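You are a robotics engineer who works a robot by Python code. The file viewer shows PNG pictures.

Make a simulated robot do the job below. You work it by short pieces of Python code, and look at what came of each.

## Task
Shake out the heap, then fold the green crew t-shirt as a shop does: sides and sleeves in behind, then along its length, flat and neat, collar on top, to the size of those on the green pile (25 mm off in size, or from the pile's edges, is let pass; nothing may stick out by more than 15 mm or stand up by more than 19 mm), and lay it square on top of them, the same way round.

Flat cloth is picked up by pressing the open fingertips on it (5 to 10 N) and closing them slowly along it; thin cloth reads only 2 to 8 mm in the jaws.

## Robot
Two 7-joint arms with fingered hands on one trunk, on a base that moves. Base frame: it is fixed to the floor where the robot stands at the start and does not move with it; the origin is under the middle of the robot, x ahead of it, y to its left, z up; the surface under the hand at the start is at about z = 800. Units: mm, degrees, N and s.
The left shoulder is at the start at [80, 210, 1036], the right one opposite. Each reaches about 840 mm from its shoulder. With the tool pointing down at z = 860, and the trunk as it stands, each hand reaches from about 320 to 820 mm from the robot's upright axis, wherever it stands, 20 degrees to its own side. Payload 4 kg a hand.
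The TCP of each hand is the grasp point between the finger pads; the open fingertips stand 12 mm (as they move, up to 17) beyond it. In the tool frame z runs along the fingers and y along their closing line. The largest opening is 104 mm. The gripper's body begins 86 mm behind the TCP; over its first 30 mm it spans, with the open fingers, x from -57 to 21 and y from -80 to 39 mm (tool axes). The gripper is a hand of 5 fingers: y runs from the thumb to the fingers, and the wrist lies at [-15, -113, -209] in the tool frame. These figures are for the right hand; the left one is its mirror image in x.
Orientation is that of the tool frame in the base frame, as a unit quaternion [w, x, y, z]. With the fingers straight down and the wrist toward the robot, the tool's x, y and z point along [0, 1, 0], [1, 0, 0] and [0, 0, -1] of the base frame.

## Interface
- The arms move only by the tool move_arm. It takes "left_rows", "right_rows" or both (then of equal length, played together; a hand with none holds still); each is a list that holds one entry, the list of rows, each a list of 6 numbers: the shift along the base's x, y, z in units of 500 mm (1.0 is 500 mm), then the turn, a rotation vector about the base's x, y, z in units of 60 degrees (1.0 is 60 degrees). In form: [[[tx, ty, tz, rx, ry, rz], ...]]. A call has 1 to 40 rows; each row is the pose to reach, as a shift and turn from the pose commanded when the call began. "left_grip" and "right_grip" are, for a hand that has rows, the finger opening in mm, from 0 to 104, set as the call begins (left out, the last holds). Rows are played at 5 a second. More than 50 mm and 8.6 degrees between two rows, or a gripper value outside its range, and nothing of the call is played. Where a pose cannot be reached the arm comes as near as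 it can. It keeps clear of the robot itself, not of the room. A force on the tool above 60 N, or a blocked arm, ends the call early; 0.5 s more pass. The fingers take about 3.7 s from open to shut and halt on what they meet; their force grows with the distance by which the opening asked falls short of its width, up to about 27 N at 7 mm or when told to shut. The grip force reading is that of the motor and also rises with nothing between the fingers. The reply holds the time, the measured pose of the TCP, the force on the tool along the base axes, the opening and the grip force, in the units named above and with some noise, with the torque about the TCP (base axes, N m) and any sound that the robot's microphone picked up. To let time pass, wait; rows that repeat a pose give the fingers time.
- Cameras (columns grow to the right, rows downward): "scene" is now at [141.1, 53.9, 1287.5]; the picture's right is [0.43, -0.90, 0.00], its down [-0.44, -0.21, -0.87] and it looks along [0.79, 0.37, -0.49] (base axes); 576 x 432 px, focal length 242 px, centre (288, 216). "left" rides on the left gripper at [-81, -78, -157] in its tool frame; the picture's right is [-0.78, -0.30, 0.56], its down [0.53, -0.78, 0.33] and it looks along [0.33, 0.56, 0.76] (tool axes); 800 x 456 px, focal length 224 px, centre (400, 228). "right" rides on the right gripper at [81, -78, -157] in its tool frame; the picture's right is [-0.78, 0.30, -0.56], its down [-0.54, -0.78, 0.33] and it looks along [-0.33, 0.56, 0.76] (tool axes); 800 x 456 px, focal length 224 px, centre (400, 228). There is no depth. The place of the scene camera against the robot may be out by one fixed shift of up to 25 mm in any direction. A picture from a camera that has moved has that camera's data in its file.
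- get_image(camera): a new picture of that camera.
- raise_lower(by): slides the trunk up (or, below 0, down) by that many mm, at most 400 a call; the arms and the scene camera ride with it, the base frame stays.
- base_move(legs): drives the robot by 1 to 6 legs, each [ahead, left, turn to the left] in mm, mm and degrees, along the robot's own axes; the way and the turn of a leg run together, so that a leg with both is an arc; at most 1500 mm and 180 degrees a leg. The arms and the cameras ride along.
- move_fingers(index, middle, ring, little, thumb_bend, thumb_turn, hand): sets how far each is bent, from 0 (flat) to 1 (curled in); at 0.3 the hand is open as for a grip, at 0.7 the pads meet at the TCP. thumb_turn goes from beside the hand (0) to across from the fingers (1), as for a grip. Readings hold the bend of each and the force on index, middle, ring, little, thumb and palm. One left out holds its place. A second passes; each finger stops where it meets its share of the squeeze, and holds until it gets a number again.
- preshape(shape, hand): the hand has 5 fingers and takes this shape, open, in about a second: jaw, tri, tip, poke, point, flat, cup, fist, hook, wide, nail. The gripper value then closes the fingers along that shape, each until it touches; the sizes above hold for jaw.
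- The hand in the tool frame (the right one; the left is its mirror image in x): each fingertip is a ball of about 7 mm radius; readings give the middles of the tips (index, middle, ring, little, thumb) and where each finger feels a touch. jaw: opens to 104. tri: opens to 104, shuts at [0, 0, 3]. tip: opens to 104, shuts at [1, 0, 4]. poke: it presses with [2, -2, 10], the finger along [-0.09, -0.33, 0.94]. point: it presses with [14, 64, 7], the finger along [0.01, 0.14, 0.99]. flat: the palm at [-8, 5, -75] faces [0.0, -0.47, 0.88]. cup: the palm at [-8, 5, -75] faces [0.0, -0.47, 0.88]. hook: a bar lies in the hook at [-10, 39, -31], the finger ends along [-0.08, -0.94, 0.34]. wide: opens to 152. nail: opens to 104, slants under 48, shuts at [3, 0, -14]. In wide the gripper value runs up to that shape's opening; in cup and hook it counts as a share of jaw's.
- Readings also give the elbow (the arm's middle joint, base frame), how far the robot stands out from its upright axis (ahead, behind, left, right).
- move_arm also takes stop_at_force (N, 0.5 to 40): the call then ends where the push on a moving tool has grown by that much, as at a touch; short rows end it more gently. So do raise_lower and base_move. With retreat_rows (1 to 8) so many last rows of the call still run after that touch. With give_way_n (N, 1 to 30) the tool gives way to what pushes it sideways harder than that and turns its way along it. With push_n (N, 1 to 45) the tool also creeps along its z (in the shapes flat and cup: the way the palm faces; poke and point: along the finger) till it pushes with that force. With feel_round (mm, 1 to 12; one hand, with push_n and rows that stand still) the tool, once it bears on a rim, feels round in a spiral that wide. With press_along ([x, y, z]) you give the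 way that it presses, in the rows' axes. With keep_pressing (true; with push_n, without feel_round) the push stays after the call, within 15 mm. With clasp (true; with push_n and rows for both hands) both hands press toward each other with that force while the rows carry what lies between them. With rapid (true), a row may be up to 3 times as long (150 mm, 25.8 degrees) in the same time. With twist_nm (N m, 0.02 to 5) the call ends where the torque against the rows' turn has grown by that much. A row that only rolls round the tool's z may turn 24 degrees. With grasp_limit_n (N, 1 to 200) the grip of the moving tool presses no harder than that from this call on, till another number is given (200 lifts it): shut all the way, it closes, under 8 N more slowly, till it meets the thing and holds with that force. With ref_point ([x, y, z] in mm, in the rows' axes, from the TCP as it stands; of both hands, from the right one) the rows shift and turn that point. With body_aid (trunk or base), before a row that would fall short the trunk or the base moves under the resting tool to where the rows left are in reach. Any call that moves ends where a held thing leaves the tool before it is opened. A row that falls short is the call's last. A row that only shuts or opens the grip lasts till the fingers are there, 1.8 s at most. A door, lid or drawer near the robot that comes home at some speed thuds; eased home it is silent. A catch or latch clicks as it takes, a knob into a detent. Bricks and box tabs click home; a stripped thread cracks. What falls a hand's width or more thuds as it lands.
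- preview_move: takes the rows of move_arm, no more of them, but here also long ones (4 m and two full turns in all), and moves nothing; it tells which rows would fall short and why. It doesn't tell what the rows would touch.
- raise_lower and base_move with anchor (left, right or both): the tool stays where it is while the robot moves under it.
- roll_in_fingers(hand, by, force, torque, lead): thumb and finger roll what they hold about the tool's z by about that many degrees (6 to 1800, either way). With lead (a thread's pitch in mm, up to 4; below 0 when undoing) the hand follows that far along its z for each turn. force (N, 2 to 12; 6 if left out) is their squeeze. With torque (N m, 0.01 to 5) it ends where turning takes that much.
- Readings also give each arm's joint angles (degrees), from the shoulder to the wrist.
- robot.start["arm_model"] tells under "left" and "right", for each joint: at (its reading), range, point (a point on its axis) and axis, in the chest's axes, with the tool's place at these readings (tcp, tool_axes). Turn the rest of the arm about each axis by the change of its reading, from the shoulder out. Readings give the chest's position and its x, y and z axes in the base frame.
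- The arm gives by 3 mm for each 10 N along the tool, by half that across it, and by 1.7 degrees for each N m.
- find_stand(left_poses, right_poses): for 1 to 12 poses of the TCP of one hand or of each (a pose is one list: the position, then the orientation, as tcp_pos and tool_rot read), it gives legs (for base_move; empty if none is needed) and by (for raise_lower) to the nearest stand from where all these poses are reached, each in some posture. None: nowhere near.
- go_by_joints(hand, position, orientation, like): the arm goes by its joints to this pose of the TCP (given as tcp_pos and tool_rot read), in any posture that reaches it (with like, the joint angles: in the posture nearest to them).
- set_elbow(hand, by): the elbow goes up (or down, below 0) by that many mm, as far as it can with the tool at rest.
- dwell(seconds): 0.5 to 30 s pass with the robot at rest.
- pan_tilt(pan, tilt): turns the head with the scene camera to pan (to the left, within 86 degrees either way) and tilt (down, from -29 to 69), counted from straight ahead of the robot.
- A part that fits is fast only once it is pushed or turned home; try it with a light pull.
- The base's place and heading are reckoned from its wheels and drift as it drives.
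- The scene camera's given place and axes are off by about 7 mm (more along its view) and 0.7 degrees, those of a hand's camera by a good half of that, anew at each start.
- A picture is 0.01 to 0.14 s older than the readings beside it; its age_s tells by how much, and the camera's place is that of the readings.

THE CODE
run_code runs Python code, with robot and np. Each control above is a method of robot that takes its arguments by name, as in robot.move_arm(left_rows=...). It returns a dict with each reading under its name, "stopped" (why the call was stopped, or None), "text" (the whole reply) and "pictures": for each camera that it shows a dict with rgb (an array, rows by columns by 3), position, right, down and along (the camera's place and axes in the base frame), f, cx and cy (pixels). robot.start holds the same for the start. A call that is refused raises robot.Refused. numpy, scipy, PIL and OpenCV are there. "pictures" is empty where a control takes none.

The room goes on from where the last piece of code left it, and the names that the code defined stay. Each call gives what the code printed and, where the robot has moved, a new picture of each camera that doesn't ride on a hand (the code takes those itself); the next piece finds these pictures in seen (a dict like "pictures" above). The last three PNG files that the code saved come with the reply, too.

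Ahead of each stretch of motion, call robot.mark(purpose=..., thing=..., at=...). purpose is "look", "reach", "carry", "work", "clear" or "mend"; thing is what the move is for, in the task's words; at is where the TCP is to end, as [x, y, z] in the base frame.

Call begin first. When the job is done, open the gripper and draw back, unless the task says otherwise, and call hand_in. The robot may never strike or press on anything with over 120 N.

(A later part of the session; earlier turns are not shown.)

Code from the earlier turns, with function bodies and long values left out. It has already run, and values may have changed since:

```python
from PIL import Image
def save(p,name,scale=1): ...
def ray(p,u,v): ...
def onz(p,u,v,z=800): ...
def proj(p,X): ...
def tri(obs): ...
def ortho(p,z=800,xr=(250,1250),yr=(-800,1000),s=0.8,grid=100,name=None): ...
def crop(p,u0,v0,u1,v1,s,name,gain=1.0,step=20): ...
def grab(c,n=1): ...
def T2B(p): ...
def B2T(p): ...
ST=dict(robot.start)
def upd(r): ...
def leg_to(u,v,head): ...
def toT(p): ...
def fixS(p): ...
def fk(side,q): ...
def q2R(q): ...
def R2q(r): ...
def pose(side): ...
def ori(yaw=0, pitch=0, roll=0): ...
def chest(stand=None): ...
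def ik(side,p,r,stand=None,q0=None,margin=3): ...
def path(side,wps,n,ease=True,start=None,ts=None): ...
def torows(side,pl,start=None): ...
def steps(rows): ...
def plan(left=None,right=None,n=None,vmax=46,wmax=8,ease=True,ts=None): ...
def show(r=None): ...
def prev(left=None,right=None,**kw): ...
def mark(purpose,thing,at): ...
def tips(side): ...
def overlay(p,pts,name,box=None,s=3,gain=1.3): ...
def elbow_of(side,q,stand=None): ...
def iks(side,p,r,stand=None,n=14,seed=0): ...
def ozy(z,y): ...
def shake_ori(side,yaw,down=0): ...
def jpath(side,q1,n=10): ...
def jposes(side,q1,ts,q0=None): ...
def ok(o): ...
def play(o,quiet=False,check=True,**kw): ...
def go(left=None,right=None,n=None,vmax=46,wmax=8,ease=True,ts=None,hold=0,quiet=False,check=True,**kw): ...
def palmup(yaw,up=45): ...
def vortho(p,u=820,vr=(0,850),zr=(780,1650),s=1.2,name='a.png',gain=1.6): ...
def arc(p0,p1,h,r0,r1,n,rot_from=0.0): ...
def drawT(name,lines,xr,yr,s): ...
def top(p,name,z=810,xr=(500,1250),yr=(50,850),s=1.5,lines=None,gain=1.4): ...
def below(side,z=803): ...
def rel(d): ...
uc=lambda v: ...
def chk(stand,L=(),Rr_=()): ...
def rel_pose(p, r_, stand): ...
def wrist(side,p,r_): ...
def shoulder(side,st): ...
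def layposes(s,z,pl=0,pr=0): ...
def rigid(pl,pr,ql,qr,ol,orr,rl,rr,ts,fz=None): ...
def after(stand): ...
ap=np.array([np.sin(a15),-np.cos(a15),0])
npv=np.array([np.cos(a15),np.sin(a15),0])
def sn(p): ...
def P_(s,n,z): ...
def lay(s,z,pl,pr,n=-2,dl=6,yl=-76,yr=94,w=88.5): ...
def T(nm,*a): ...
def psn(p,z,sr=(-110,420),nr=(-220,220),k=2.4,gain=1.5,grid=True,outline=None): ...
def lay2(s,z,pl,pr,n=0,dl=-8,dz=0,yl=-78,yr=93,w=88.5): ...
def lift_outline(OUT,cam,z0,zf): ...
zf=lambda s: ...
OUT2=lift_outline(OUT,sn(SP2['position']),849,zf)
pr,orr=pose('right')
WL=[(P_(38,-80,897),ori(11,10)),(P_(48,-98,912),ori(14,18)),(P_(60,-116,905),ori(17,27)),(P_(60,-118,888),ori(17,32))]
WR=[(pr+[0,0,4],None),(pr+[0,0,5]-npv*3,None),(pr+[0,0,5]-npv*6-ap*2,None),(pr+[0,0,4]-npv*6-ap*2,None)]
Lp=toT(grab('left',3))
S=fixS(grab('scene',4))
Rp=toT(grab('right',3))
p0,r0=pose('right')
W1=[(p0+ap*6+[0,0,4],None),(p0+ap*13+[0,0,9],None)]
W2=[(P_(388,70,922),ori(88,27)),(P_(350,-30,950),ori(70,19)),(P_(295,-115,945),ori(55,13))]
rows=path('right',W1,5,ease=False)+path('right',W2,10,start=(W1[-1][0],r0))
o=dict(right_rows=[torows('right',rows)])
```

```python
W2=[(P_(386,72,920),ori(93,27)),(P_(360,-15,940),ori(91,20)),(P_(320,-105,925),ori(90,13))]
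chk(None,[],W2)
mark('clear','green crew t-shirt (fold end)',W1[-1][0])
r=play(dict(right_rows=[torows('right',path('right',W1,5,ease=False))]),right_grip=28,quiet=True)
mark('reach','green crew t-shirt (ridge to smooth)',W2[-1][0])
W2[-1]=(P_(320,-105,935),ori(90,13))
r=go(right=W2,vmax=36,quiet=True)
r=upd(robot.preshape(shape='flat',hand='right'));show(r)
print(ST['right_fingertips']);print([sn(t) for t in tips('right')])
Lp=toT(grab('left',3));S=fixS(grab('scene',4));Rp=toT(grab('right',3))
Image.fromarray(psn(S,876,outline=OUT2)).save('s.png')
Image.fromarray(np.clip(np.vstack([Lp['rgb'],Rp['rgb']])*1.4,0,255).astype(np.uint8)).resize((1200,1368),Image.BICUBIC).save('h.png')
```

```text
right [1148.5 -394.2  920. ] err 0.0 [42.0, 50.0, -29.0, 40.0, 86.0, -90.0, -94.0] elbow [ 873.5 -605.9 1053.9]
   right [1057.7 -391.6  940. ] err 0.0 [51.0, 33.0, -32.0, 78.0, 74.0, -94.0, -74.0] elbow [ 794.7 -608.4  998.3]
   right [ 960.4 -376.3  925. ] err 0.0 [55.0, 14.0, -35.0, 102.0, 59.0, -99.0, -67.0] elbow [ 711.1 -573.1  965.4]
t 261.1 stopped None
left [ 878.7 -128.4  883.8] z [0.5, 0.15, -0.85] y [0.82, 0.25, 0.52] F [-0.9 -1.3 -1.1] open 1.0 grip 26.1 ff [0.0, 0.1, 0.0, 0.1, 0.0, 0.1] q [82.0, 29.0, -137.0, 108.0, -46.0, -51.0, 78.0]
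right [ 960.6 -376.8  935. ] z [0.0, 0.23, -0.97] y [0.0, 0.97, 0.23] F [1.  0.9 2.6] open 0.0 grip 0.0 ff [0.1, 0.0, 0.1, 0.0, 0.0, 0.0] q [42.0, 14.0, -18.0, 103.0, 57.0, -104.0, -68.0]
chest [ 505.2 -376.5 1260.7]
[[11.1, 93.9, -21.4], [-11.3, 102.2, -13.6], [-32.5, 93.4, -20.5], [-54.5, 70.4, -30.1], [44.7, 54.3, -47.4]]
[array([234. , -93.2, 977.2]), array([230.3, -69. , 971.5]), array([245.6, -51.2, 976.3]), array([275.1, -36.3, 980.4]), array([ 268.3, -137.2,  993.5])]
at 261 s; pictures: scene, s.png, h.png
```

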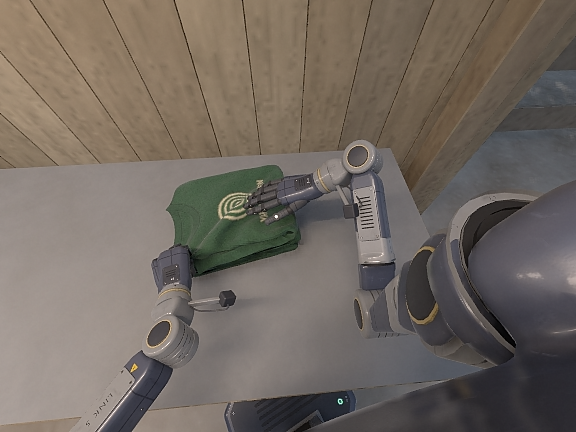

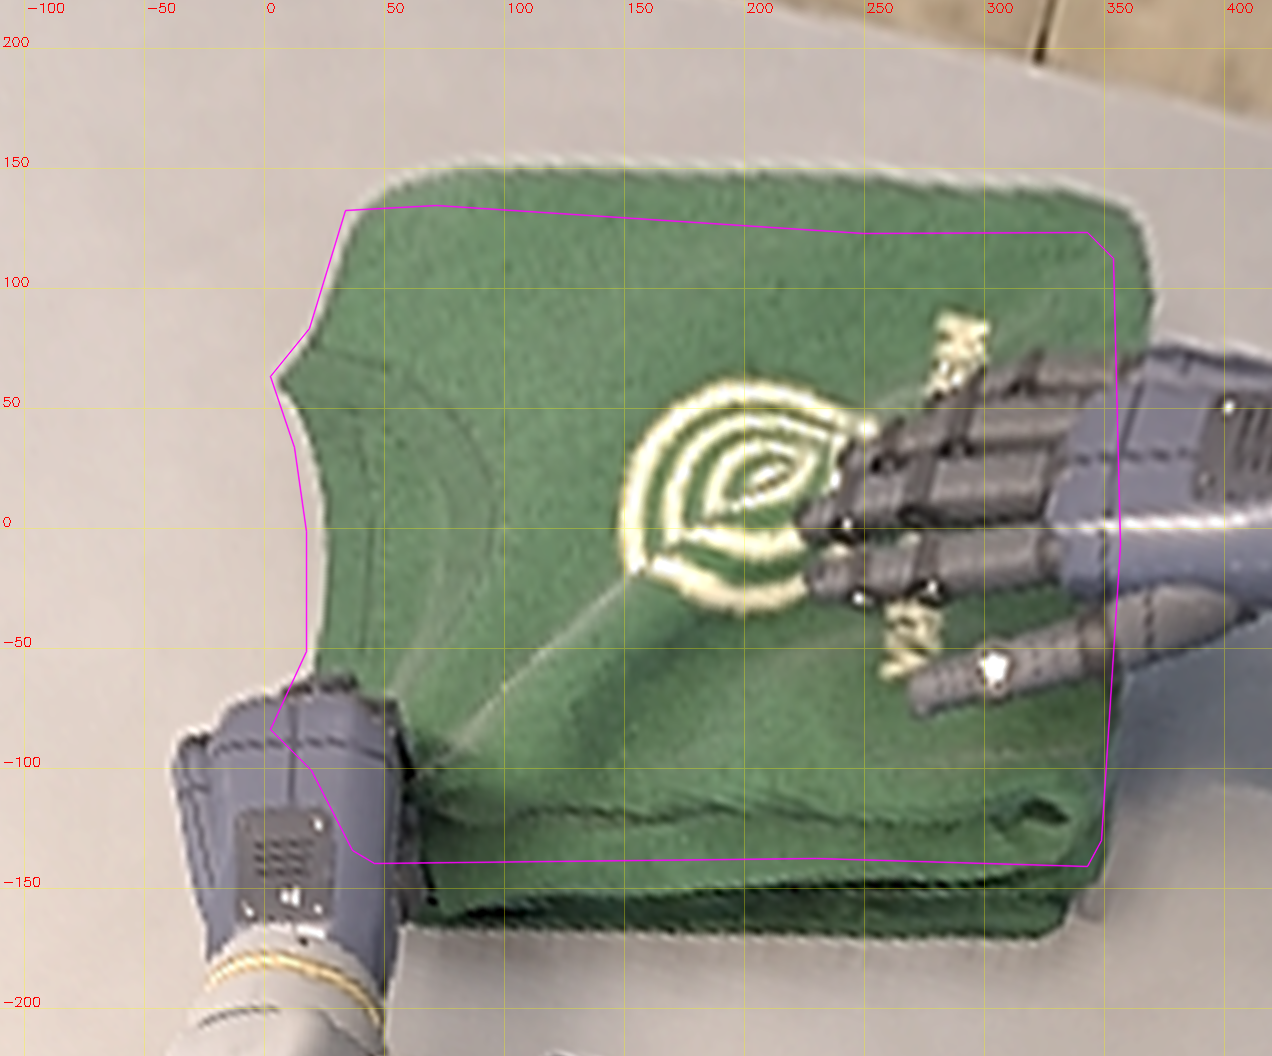

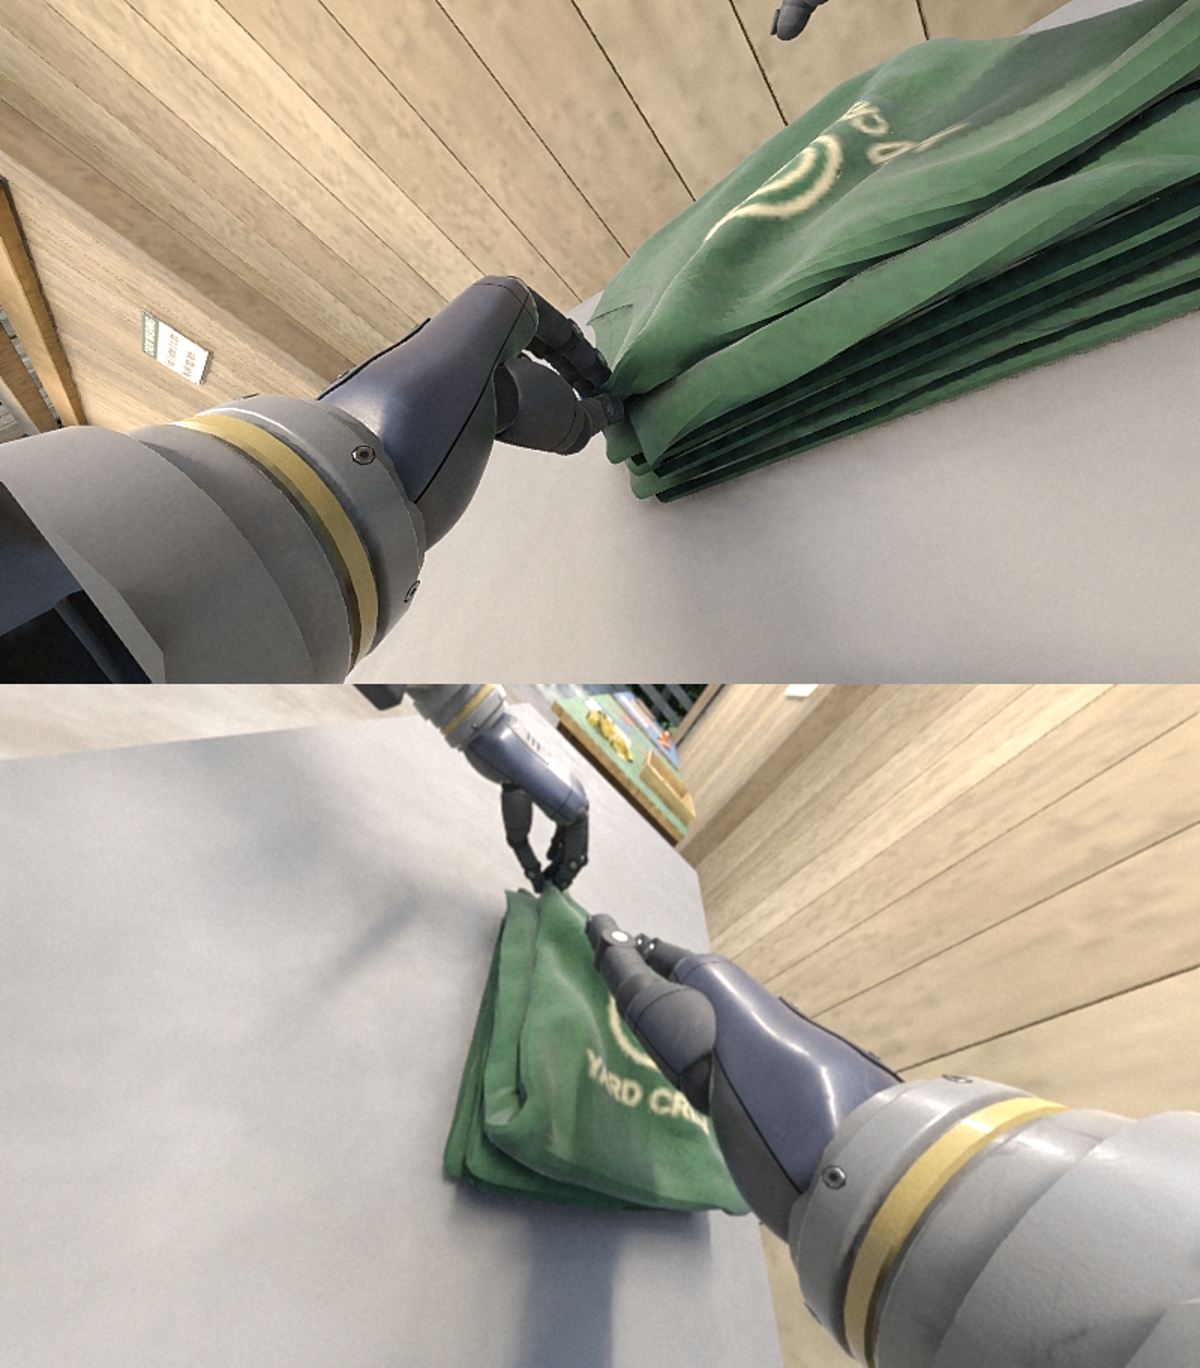

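```python
TIP=np.array(ST['right_fingertips'][1])
def byt(s,n,z,o): return (P_(s,n,z)-o.apply(TIP),o)
o6=ori(90,6)
W=[byt(222,-58,915,o6),byt(220,-56,882,o6),byt(224,-61,876,o6)]
W2=[byt(250,-91,876,o6)]
mark('work','green crew t-shirt (smooth the ridge)',W2[-1][0])
rows=path('right',W,8)+path('right',W2,7,start=W[-1])
r=play(dict(right_rows=[torows('right',rows)]))
print([sn(t) for t in tips('right')])
Lp=toT(grab('left',3));S=fixS(grab('scene',4));Rp=toT(grab('right',3))
Image.fromarray(psn(S,876,outline=OUT2)).save('s.png')
Image.fromarray(np.clip(np.vstack([Lp['rgb'],Rp['rgb']])*1.4,0,255).astype(np.uint8)).resize((1200,1368),Image.BICUBIC).save('h.png')
```

```text
t 264.6 stopped None
left [ 878.6 -128.3  883.8] z [0.5, 0.15, -0.85] y [0.81, 0.25, 0.52] F [-0.9 -1.3 -1.1] open 1.0 grip 27.0 ff [0.1, 0.0, 0.0, 0.1, 0.1, 0.0] q [82.0, 29.0, -137.0, 108.0, -46.0, -51.0, 78.0]
right [ 944.4 -405.1  851.7] z [0.0, 0.1, -0.99] y [-0.0, 0.99, 0.1] F [1.2 0.9 1.2] open 0.0 grip 0.1 ff [0.0, 0.0, 0.1, 0.0, 0.0, 0.0] q [44.0, 5.0, -18.0, 99.0, 45.0, -100.0, -81.0]
chest [ 505.  -376.4 1260.7]
["right joints allow a turn about the tool's z of: [170.0, -160.0]"]
[array([ 252.4, -115.5,  881.8]), array([246.3, -90.4, 882.2]), array([261.6, -71.4, 884.9]), array([287.8, -56.1, 894.8]), array([ 283.1, -154.1,  903.8])]
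at 266 s; pictures: scene, s.png, h.png
```

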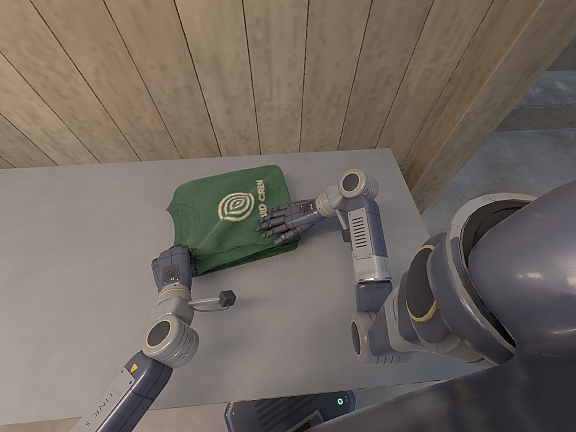

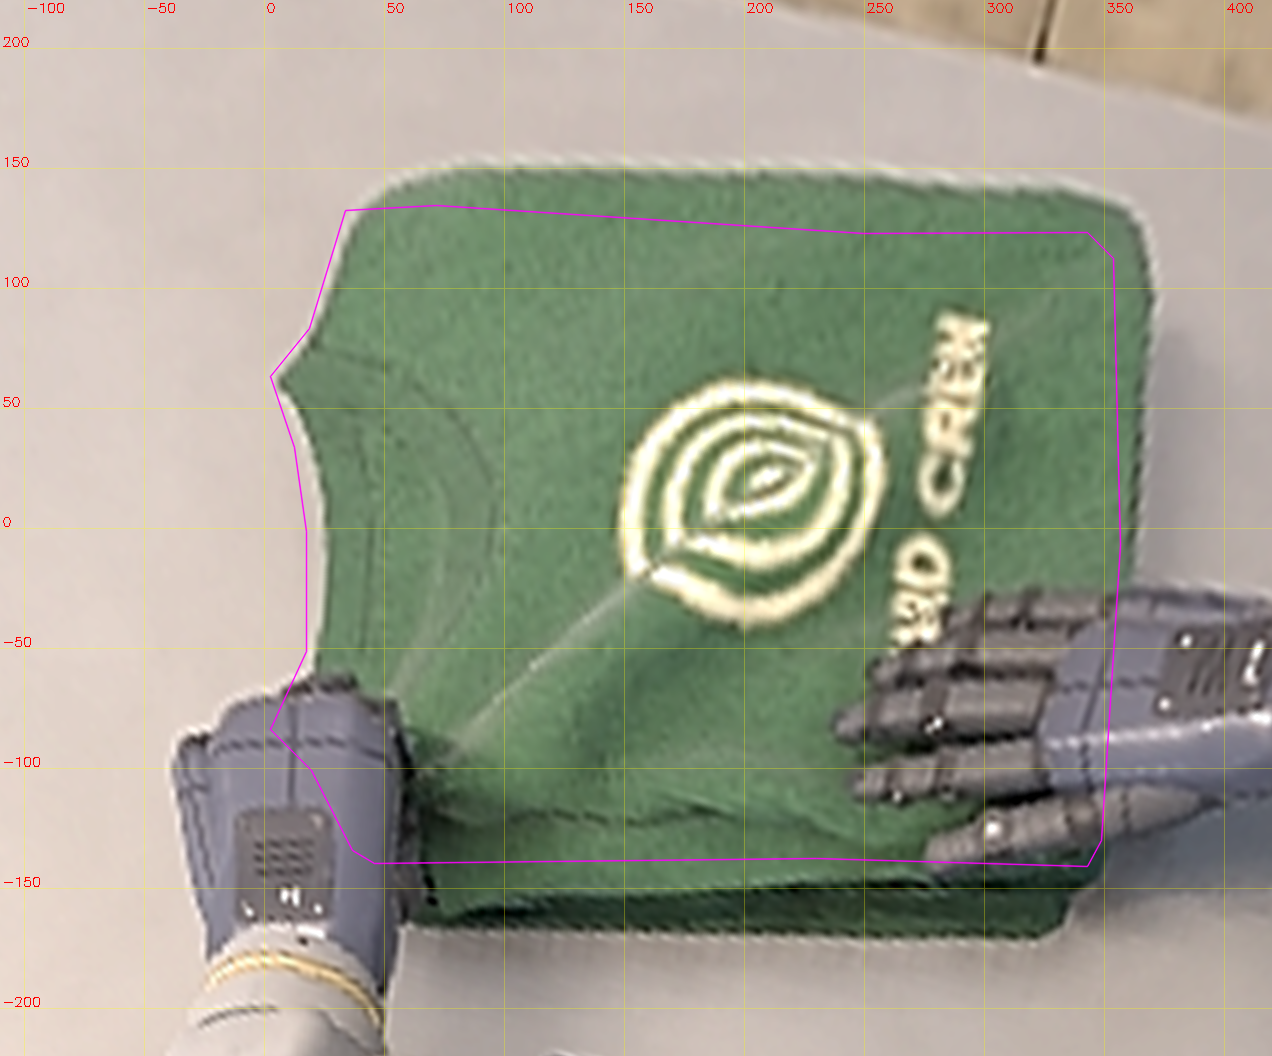

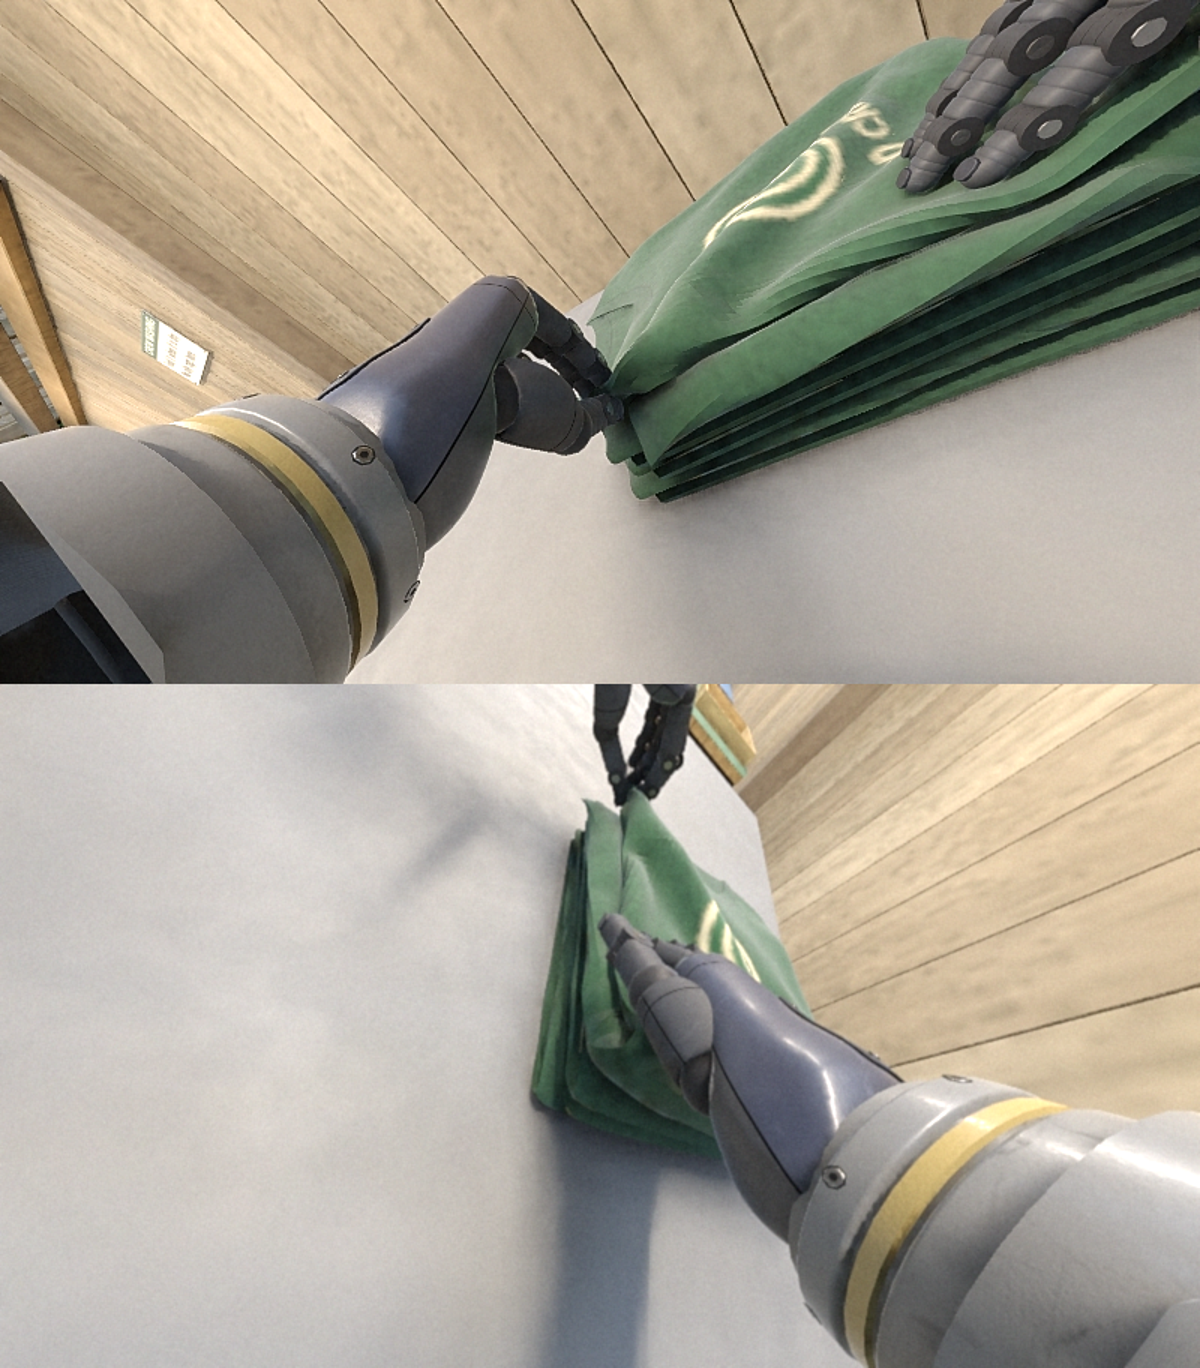

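```python
print(ST['right_fingertips'])
r=play(dict(right_rows=[[rel([0,0,-3])]+[rel([0,0,-5])]*5]),check=False,push_n=4,press_along=[0,0,-1])
print([sn(t) for t in tips('right')])
d=ap*13-npv*11
r=play(dict(right_rows=[[rel(d*(i+1)/4) for i in range(4)]]),check=False)
print([sn(t) for t in tips('right')])
Lp=toT(grab('left',3));S=fixS(grab('scene',4));Rp=toT(grab('right',3))
Image.fromarray(psn(S,876,outline=OUT2)).save('s.png')
Image.fromarray(np.clip(np.vstack([Lp['rgb'],Rp['rgb']])*1.4,0,255).astype(np.uint8)).resize((1200,1368),Image.BICUBIC).save('h.png')
```

```text
[[11.4, 94.0, -20.8], [-11.3, 106.3, -19.9], [-33.6, 96.7, -23.6], [-55.1, 76.4, -35.5], [40.8, 56.8, -46.7]]
t 267.5 stopped None
left [ 878.6 -128.3  883.8] z [0.5, 0.15, -0.85] y [0.81, 0.25, 0.52] F [-0.9 -1.3 -1. ] open 1.0 grip 27.1 ff [0.1, 0.1, 0.0, 0.0, 0.0, 0.0] q [82.0, 29.0, -137.0, 108.0, -46.0, -51.0, 78.0]
right [ 944.1 -404.7  847.1] z [0.0, 0.1, -0.99] y [-0.0, 0.99, 0.1] F [0.9 0.4 3.3] open 0.0 grip 0.0 ff [0.1, 0.0, 0.0, 0.1, 0.1, 0.1] q [44.0, 5.0, -18.0, 98.0, 45.0, -99.0, -82.0]
chest [ 505.  -376.5 1260.7]
["right joints allow a turn about the tool's z of: [170.0, -160.0]"]
[array([ 252. , -115.7,  877.4]), array([245.9, -90.6, 877.8]), array([261.3, -71.6, 880.5]), array([287.5, -56.4, 890.3]), array([ 282.8, -154.4,  899.3])]
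t 268.9 stopped None
left [ 878.6 -128.3  883.8] z [0.5, 0.15, -0.85] y [0.81, 0.25, 0.52] F [-0.8 -1.4 -1. ] open 1.0 grip 27.6 ff [0.0, 0.0, 0.0, 0.0, 0.1, 0.0] q [82.0, 29.0, -137.0, 108.0, -46.0, -51.0, 78.0]
right [ 937.1 -420.4  846.5] z [0.0, 0.1, -0.99] y [-0.0, 0.99, 0.1] F [0.2 1.6 2.4] open 0.0 grip 0.1 ff [0.0, 0.1, 0.1, 0.0, 0.0, 0.0] q [46.0, 3.0, -16.0, 99.0, 45.0, -101.0, -84.0]
chest [ 504.9 -376.5 1260.7]
["right joints allow a turn about the tool's z of: [80.0, -170.0]"]
[array([ 265.3, -126.5,  876.8]), array([ 259.2, -101.4,  877.2]), array([274.6, -82.4, 879.9]), array([300.8, -67.2, 889.7]), array([ 296. , -165.2,  898.7])]
at 269 s; pictures: scene, s.png, h.png
```

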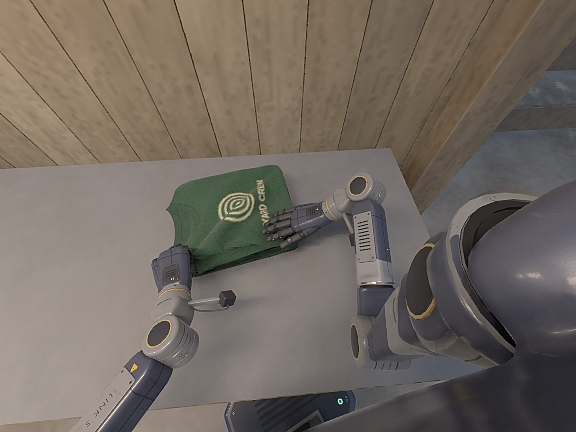

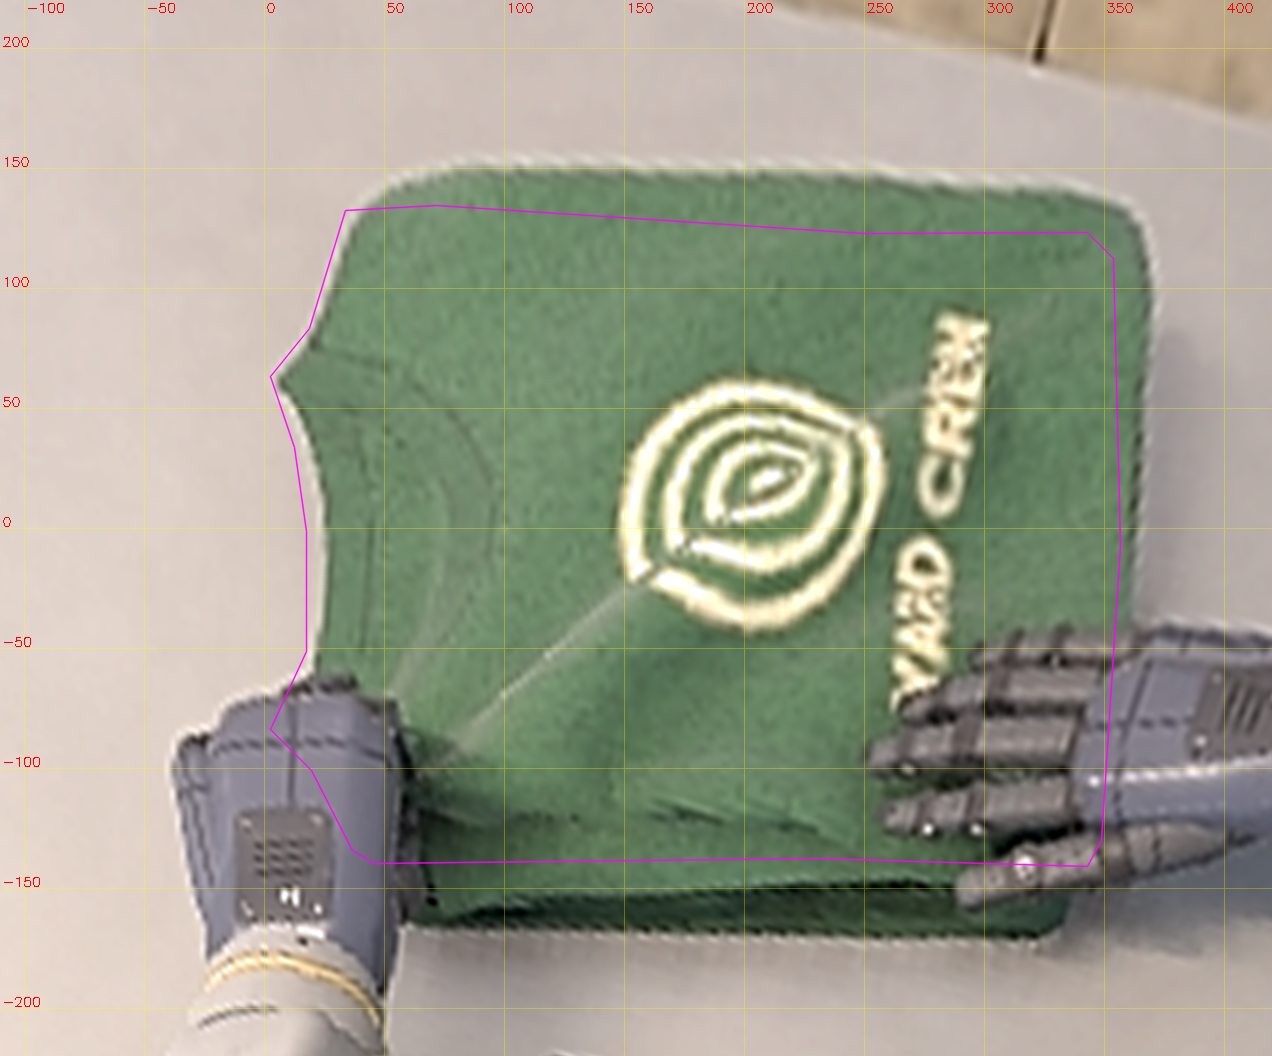

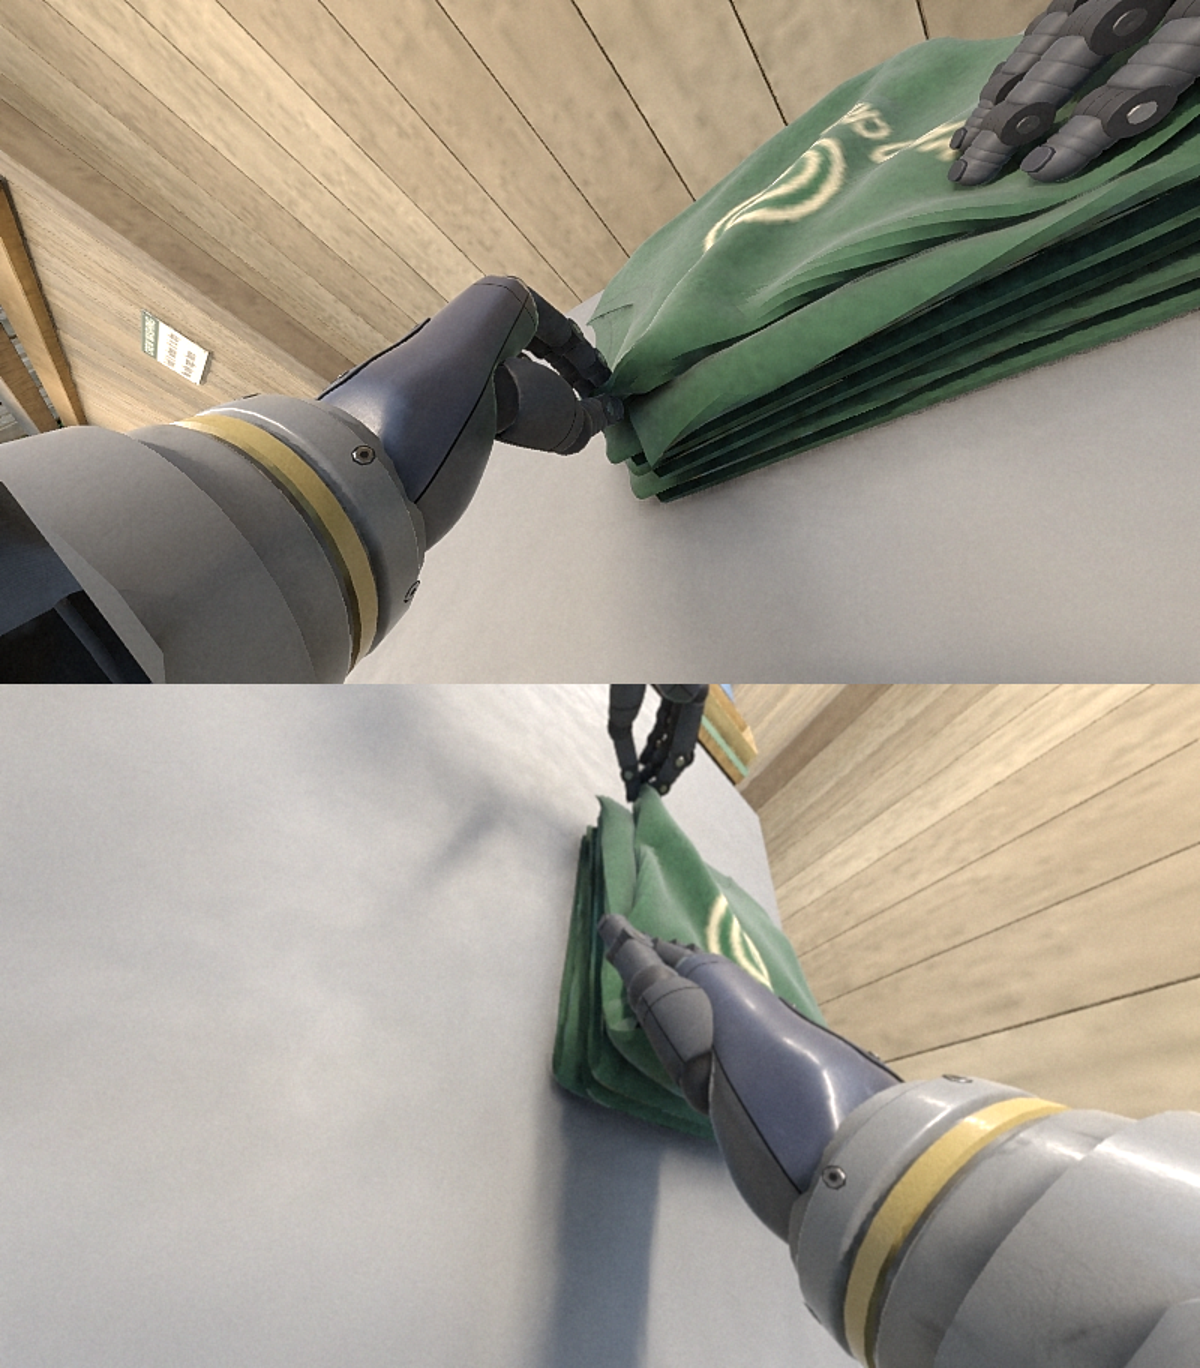

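```python
r=play(dict(right_rows=[[rel([0,0,-3])]*6]),check=False,push_n=7.5,press_along=[0,0,-1])
print([sn(t) for t in tips('right')],ST['right_mean force'],ST['right_bend'])
Sa_=fixS(grab('scene',2))
d=ap*16-npv*9
r=play(dict(right_rows=[[rel(d*(i+1)/5) for i in range(5)]]),check=False)
print([sn(t) for t in tips('right')])
Lp=toT(grab('left',3));S=fixS(grab('scene',4));Rp=toT(grab('right',3))
Image.fromarray(psn(S,876,outline=OUT2)).save('s.png')
Image.fromarray(np.clip(np.vstack([Lp['rgb'],Rp['rgb']])*1.4,0,255).astype(np.uint8)).resize((1200,1368),Image.BICUBIC).save('h.png')
```

```text
t 270.6 stopped None
left [ 878.5 -128.4  883.8] z [0.5, 0.15, -0.85] y [0.82, 0.25, 0.52] F [-1.  -1.3 -0.9] open 1.0 grip 27.6 ff [0.0, 0.1, 0.0, 0.0, 0.0, 0.0] q [82.0, 29.0, -137.0, 108.0, -46.0, -51.0, 78.0]
right [ 936.8 -420.2  841.2] z [0.0, 0.11, -0.99] y [0.0, 0.99, 0.11] F [ 0.7 -1.   4.6] open 0.0 grip 0.0 ff [0.0, 0.0, 0.0, 0.0, 0.0, 0.0] q [46.0, 3.0, -16.0, 98.0, 45.0, -100.0, -85.0]
chest [ 504.9 -376.6 1260.7]
["right joints allow a turn about the tool's z of: [80.0, -170.0]"]
[array([ 264. , -125.5,  874. ]), array([ 258.4, -101.6,  872.5]), array([272.1, -82.2, 875.4]), array([301. , -67.3, 884.8]), array([ 296.1, -165.3,  893.7])] [0.68, -0.07, 4.56] [0.0, 0.0, 0.0, 0.0, 0.32, 0.0]
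t 272.0 stopped None
left [ 878.5 -128.2  883.8] z [0.5, 0.15, -0.85] y [0.81, 0.25, 0.52] F [-0.8 -1.2 -1. ] open 1.0 grip 27.4 ff [0.0, 0.0, 0.0, 0.0, 0.0, 0.0] q [82.0, 29.0, -137.0, 108.0, -46.0, -51.0, 78.0]
right [ 932.2 -437.4  840.8] z [0.0, 0.11, -0.99] y [-0.0, 0.99, 0.11] F [0.9 2.9 2.7] open 0.0 grip 0.0 ff [0.0, 0.0, 0.1, 0.1, 0.0, 0.1] q [48.0, 2.0, -14.0, 99.0, 45.0, -103.0, -88.0]
chest [ 504.7 -376.4 1260.7]
["right joints allow a turn about the tool's z of: [70.0, -170.0]"]
[array([ 280. , -134.8,  875.2]), array([ 275. , -111. ,  872.8]), array([289.5, -92.3, 875.3]), array([316.2, -76.4, 884.5]), array([ 311.6, -174.4,  893.2])]
at 273 s; pictures: scene, s.png, h.png
```

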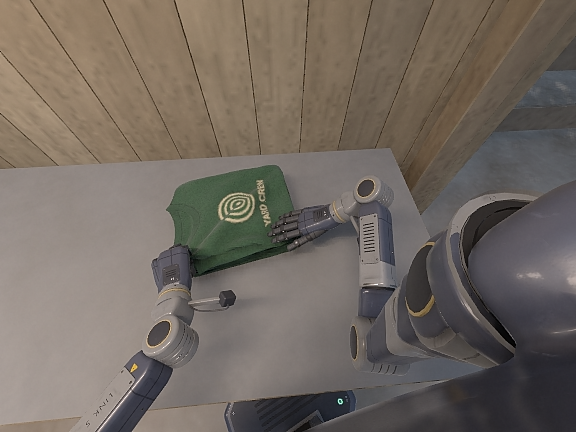

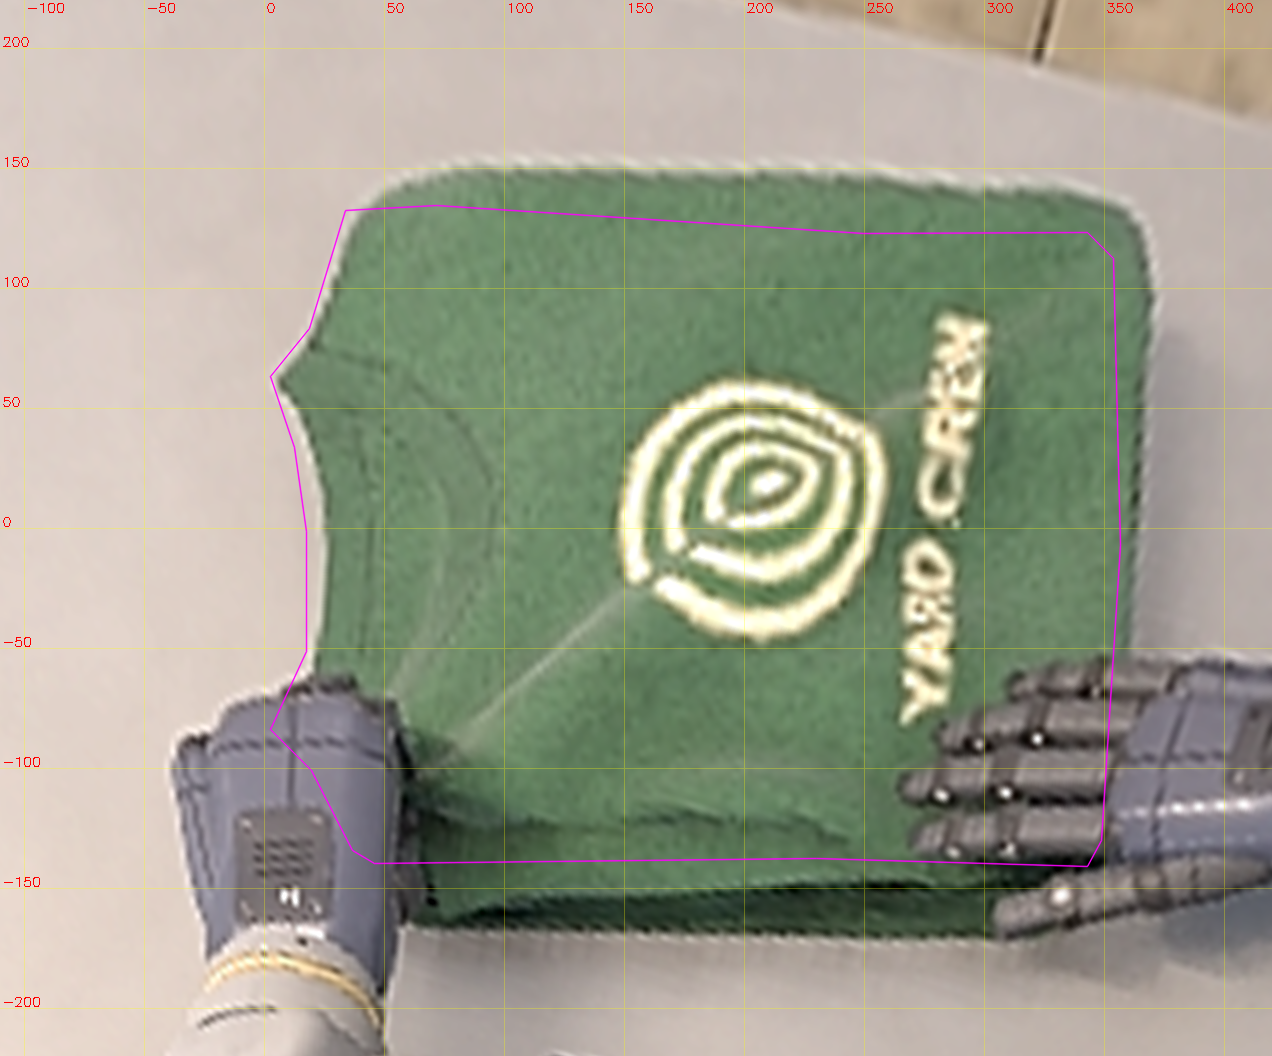

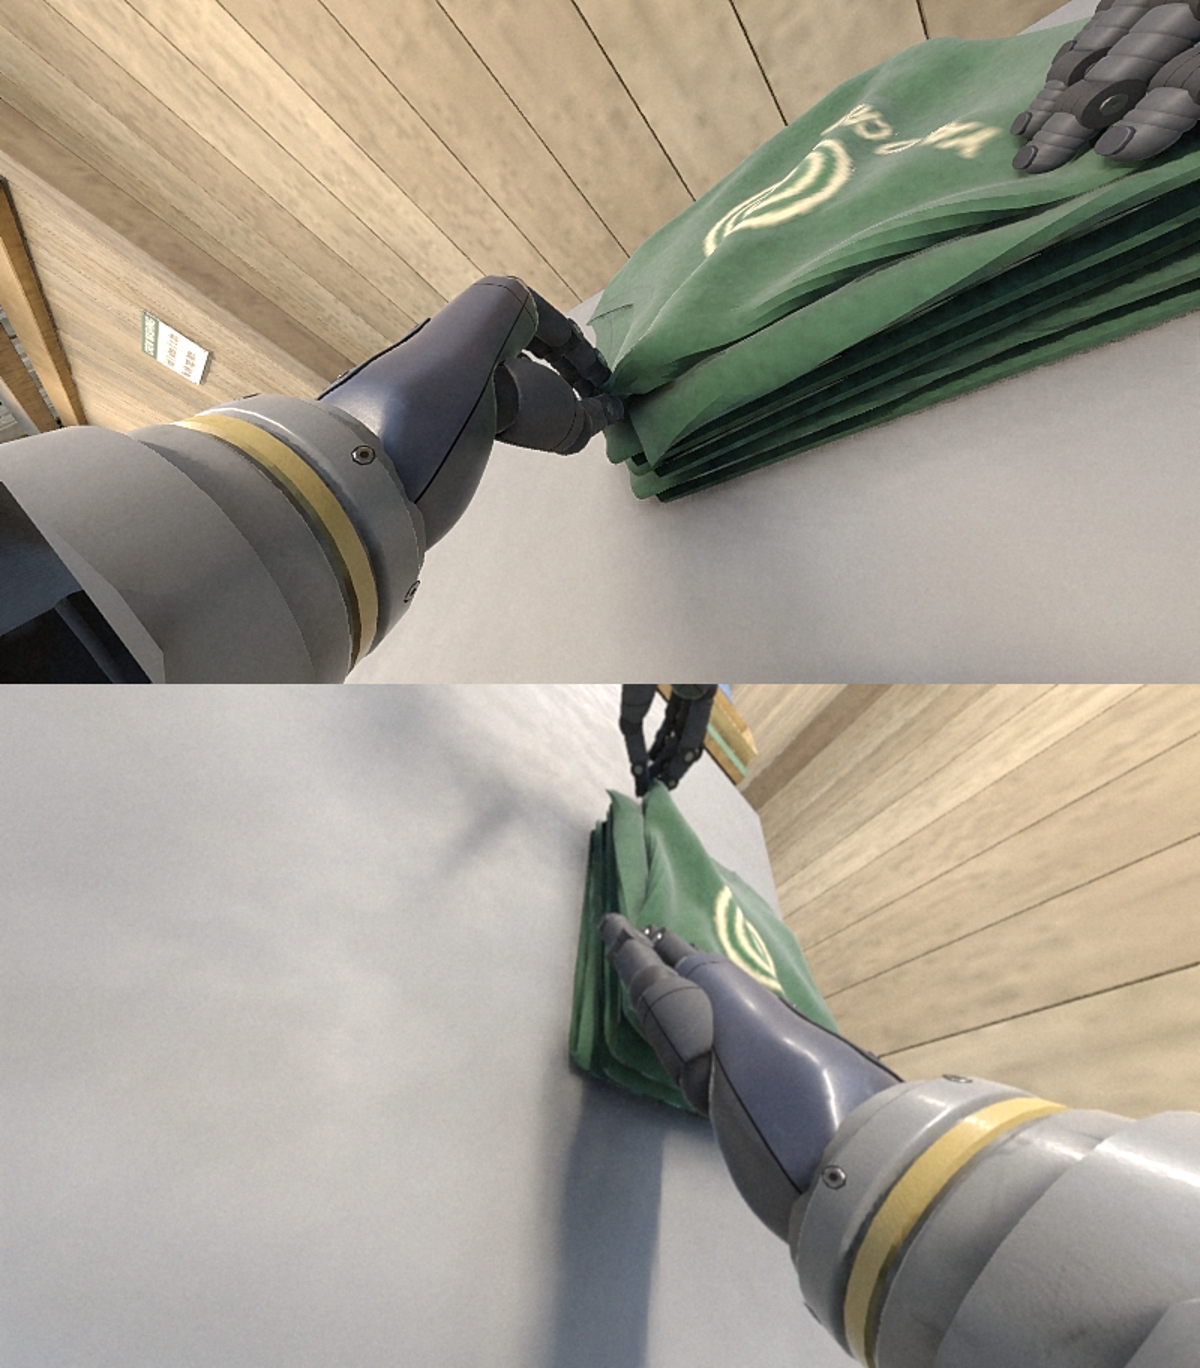

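```python
r=upd(robot.get_image(camera='scene'))
S=fixS(grab('scene',6));Lp=toT(grab('left',6));Rp=toT(grab('right',5))
SP6,LP6,RP6=S,Lp,Rp
crop(S,155,155,315,285,8,'s.png',1.6,10)
crop(Lp,380,0,800,345,3.3,'h.png',1.6,20)
crop(Rp,370,50,580,300,4.5,'o.png',1.5,20)
print(sn(Lp['position']),sn(Rp['position']),sn(pose('left')[0]))
```

```text
[ 144.7 -264.9  977.2] [ 441.6 -251.5  989.1] [  59.2 -119.9  883.8]
at 273 s; pictures: s.png, h.png, o.png
```

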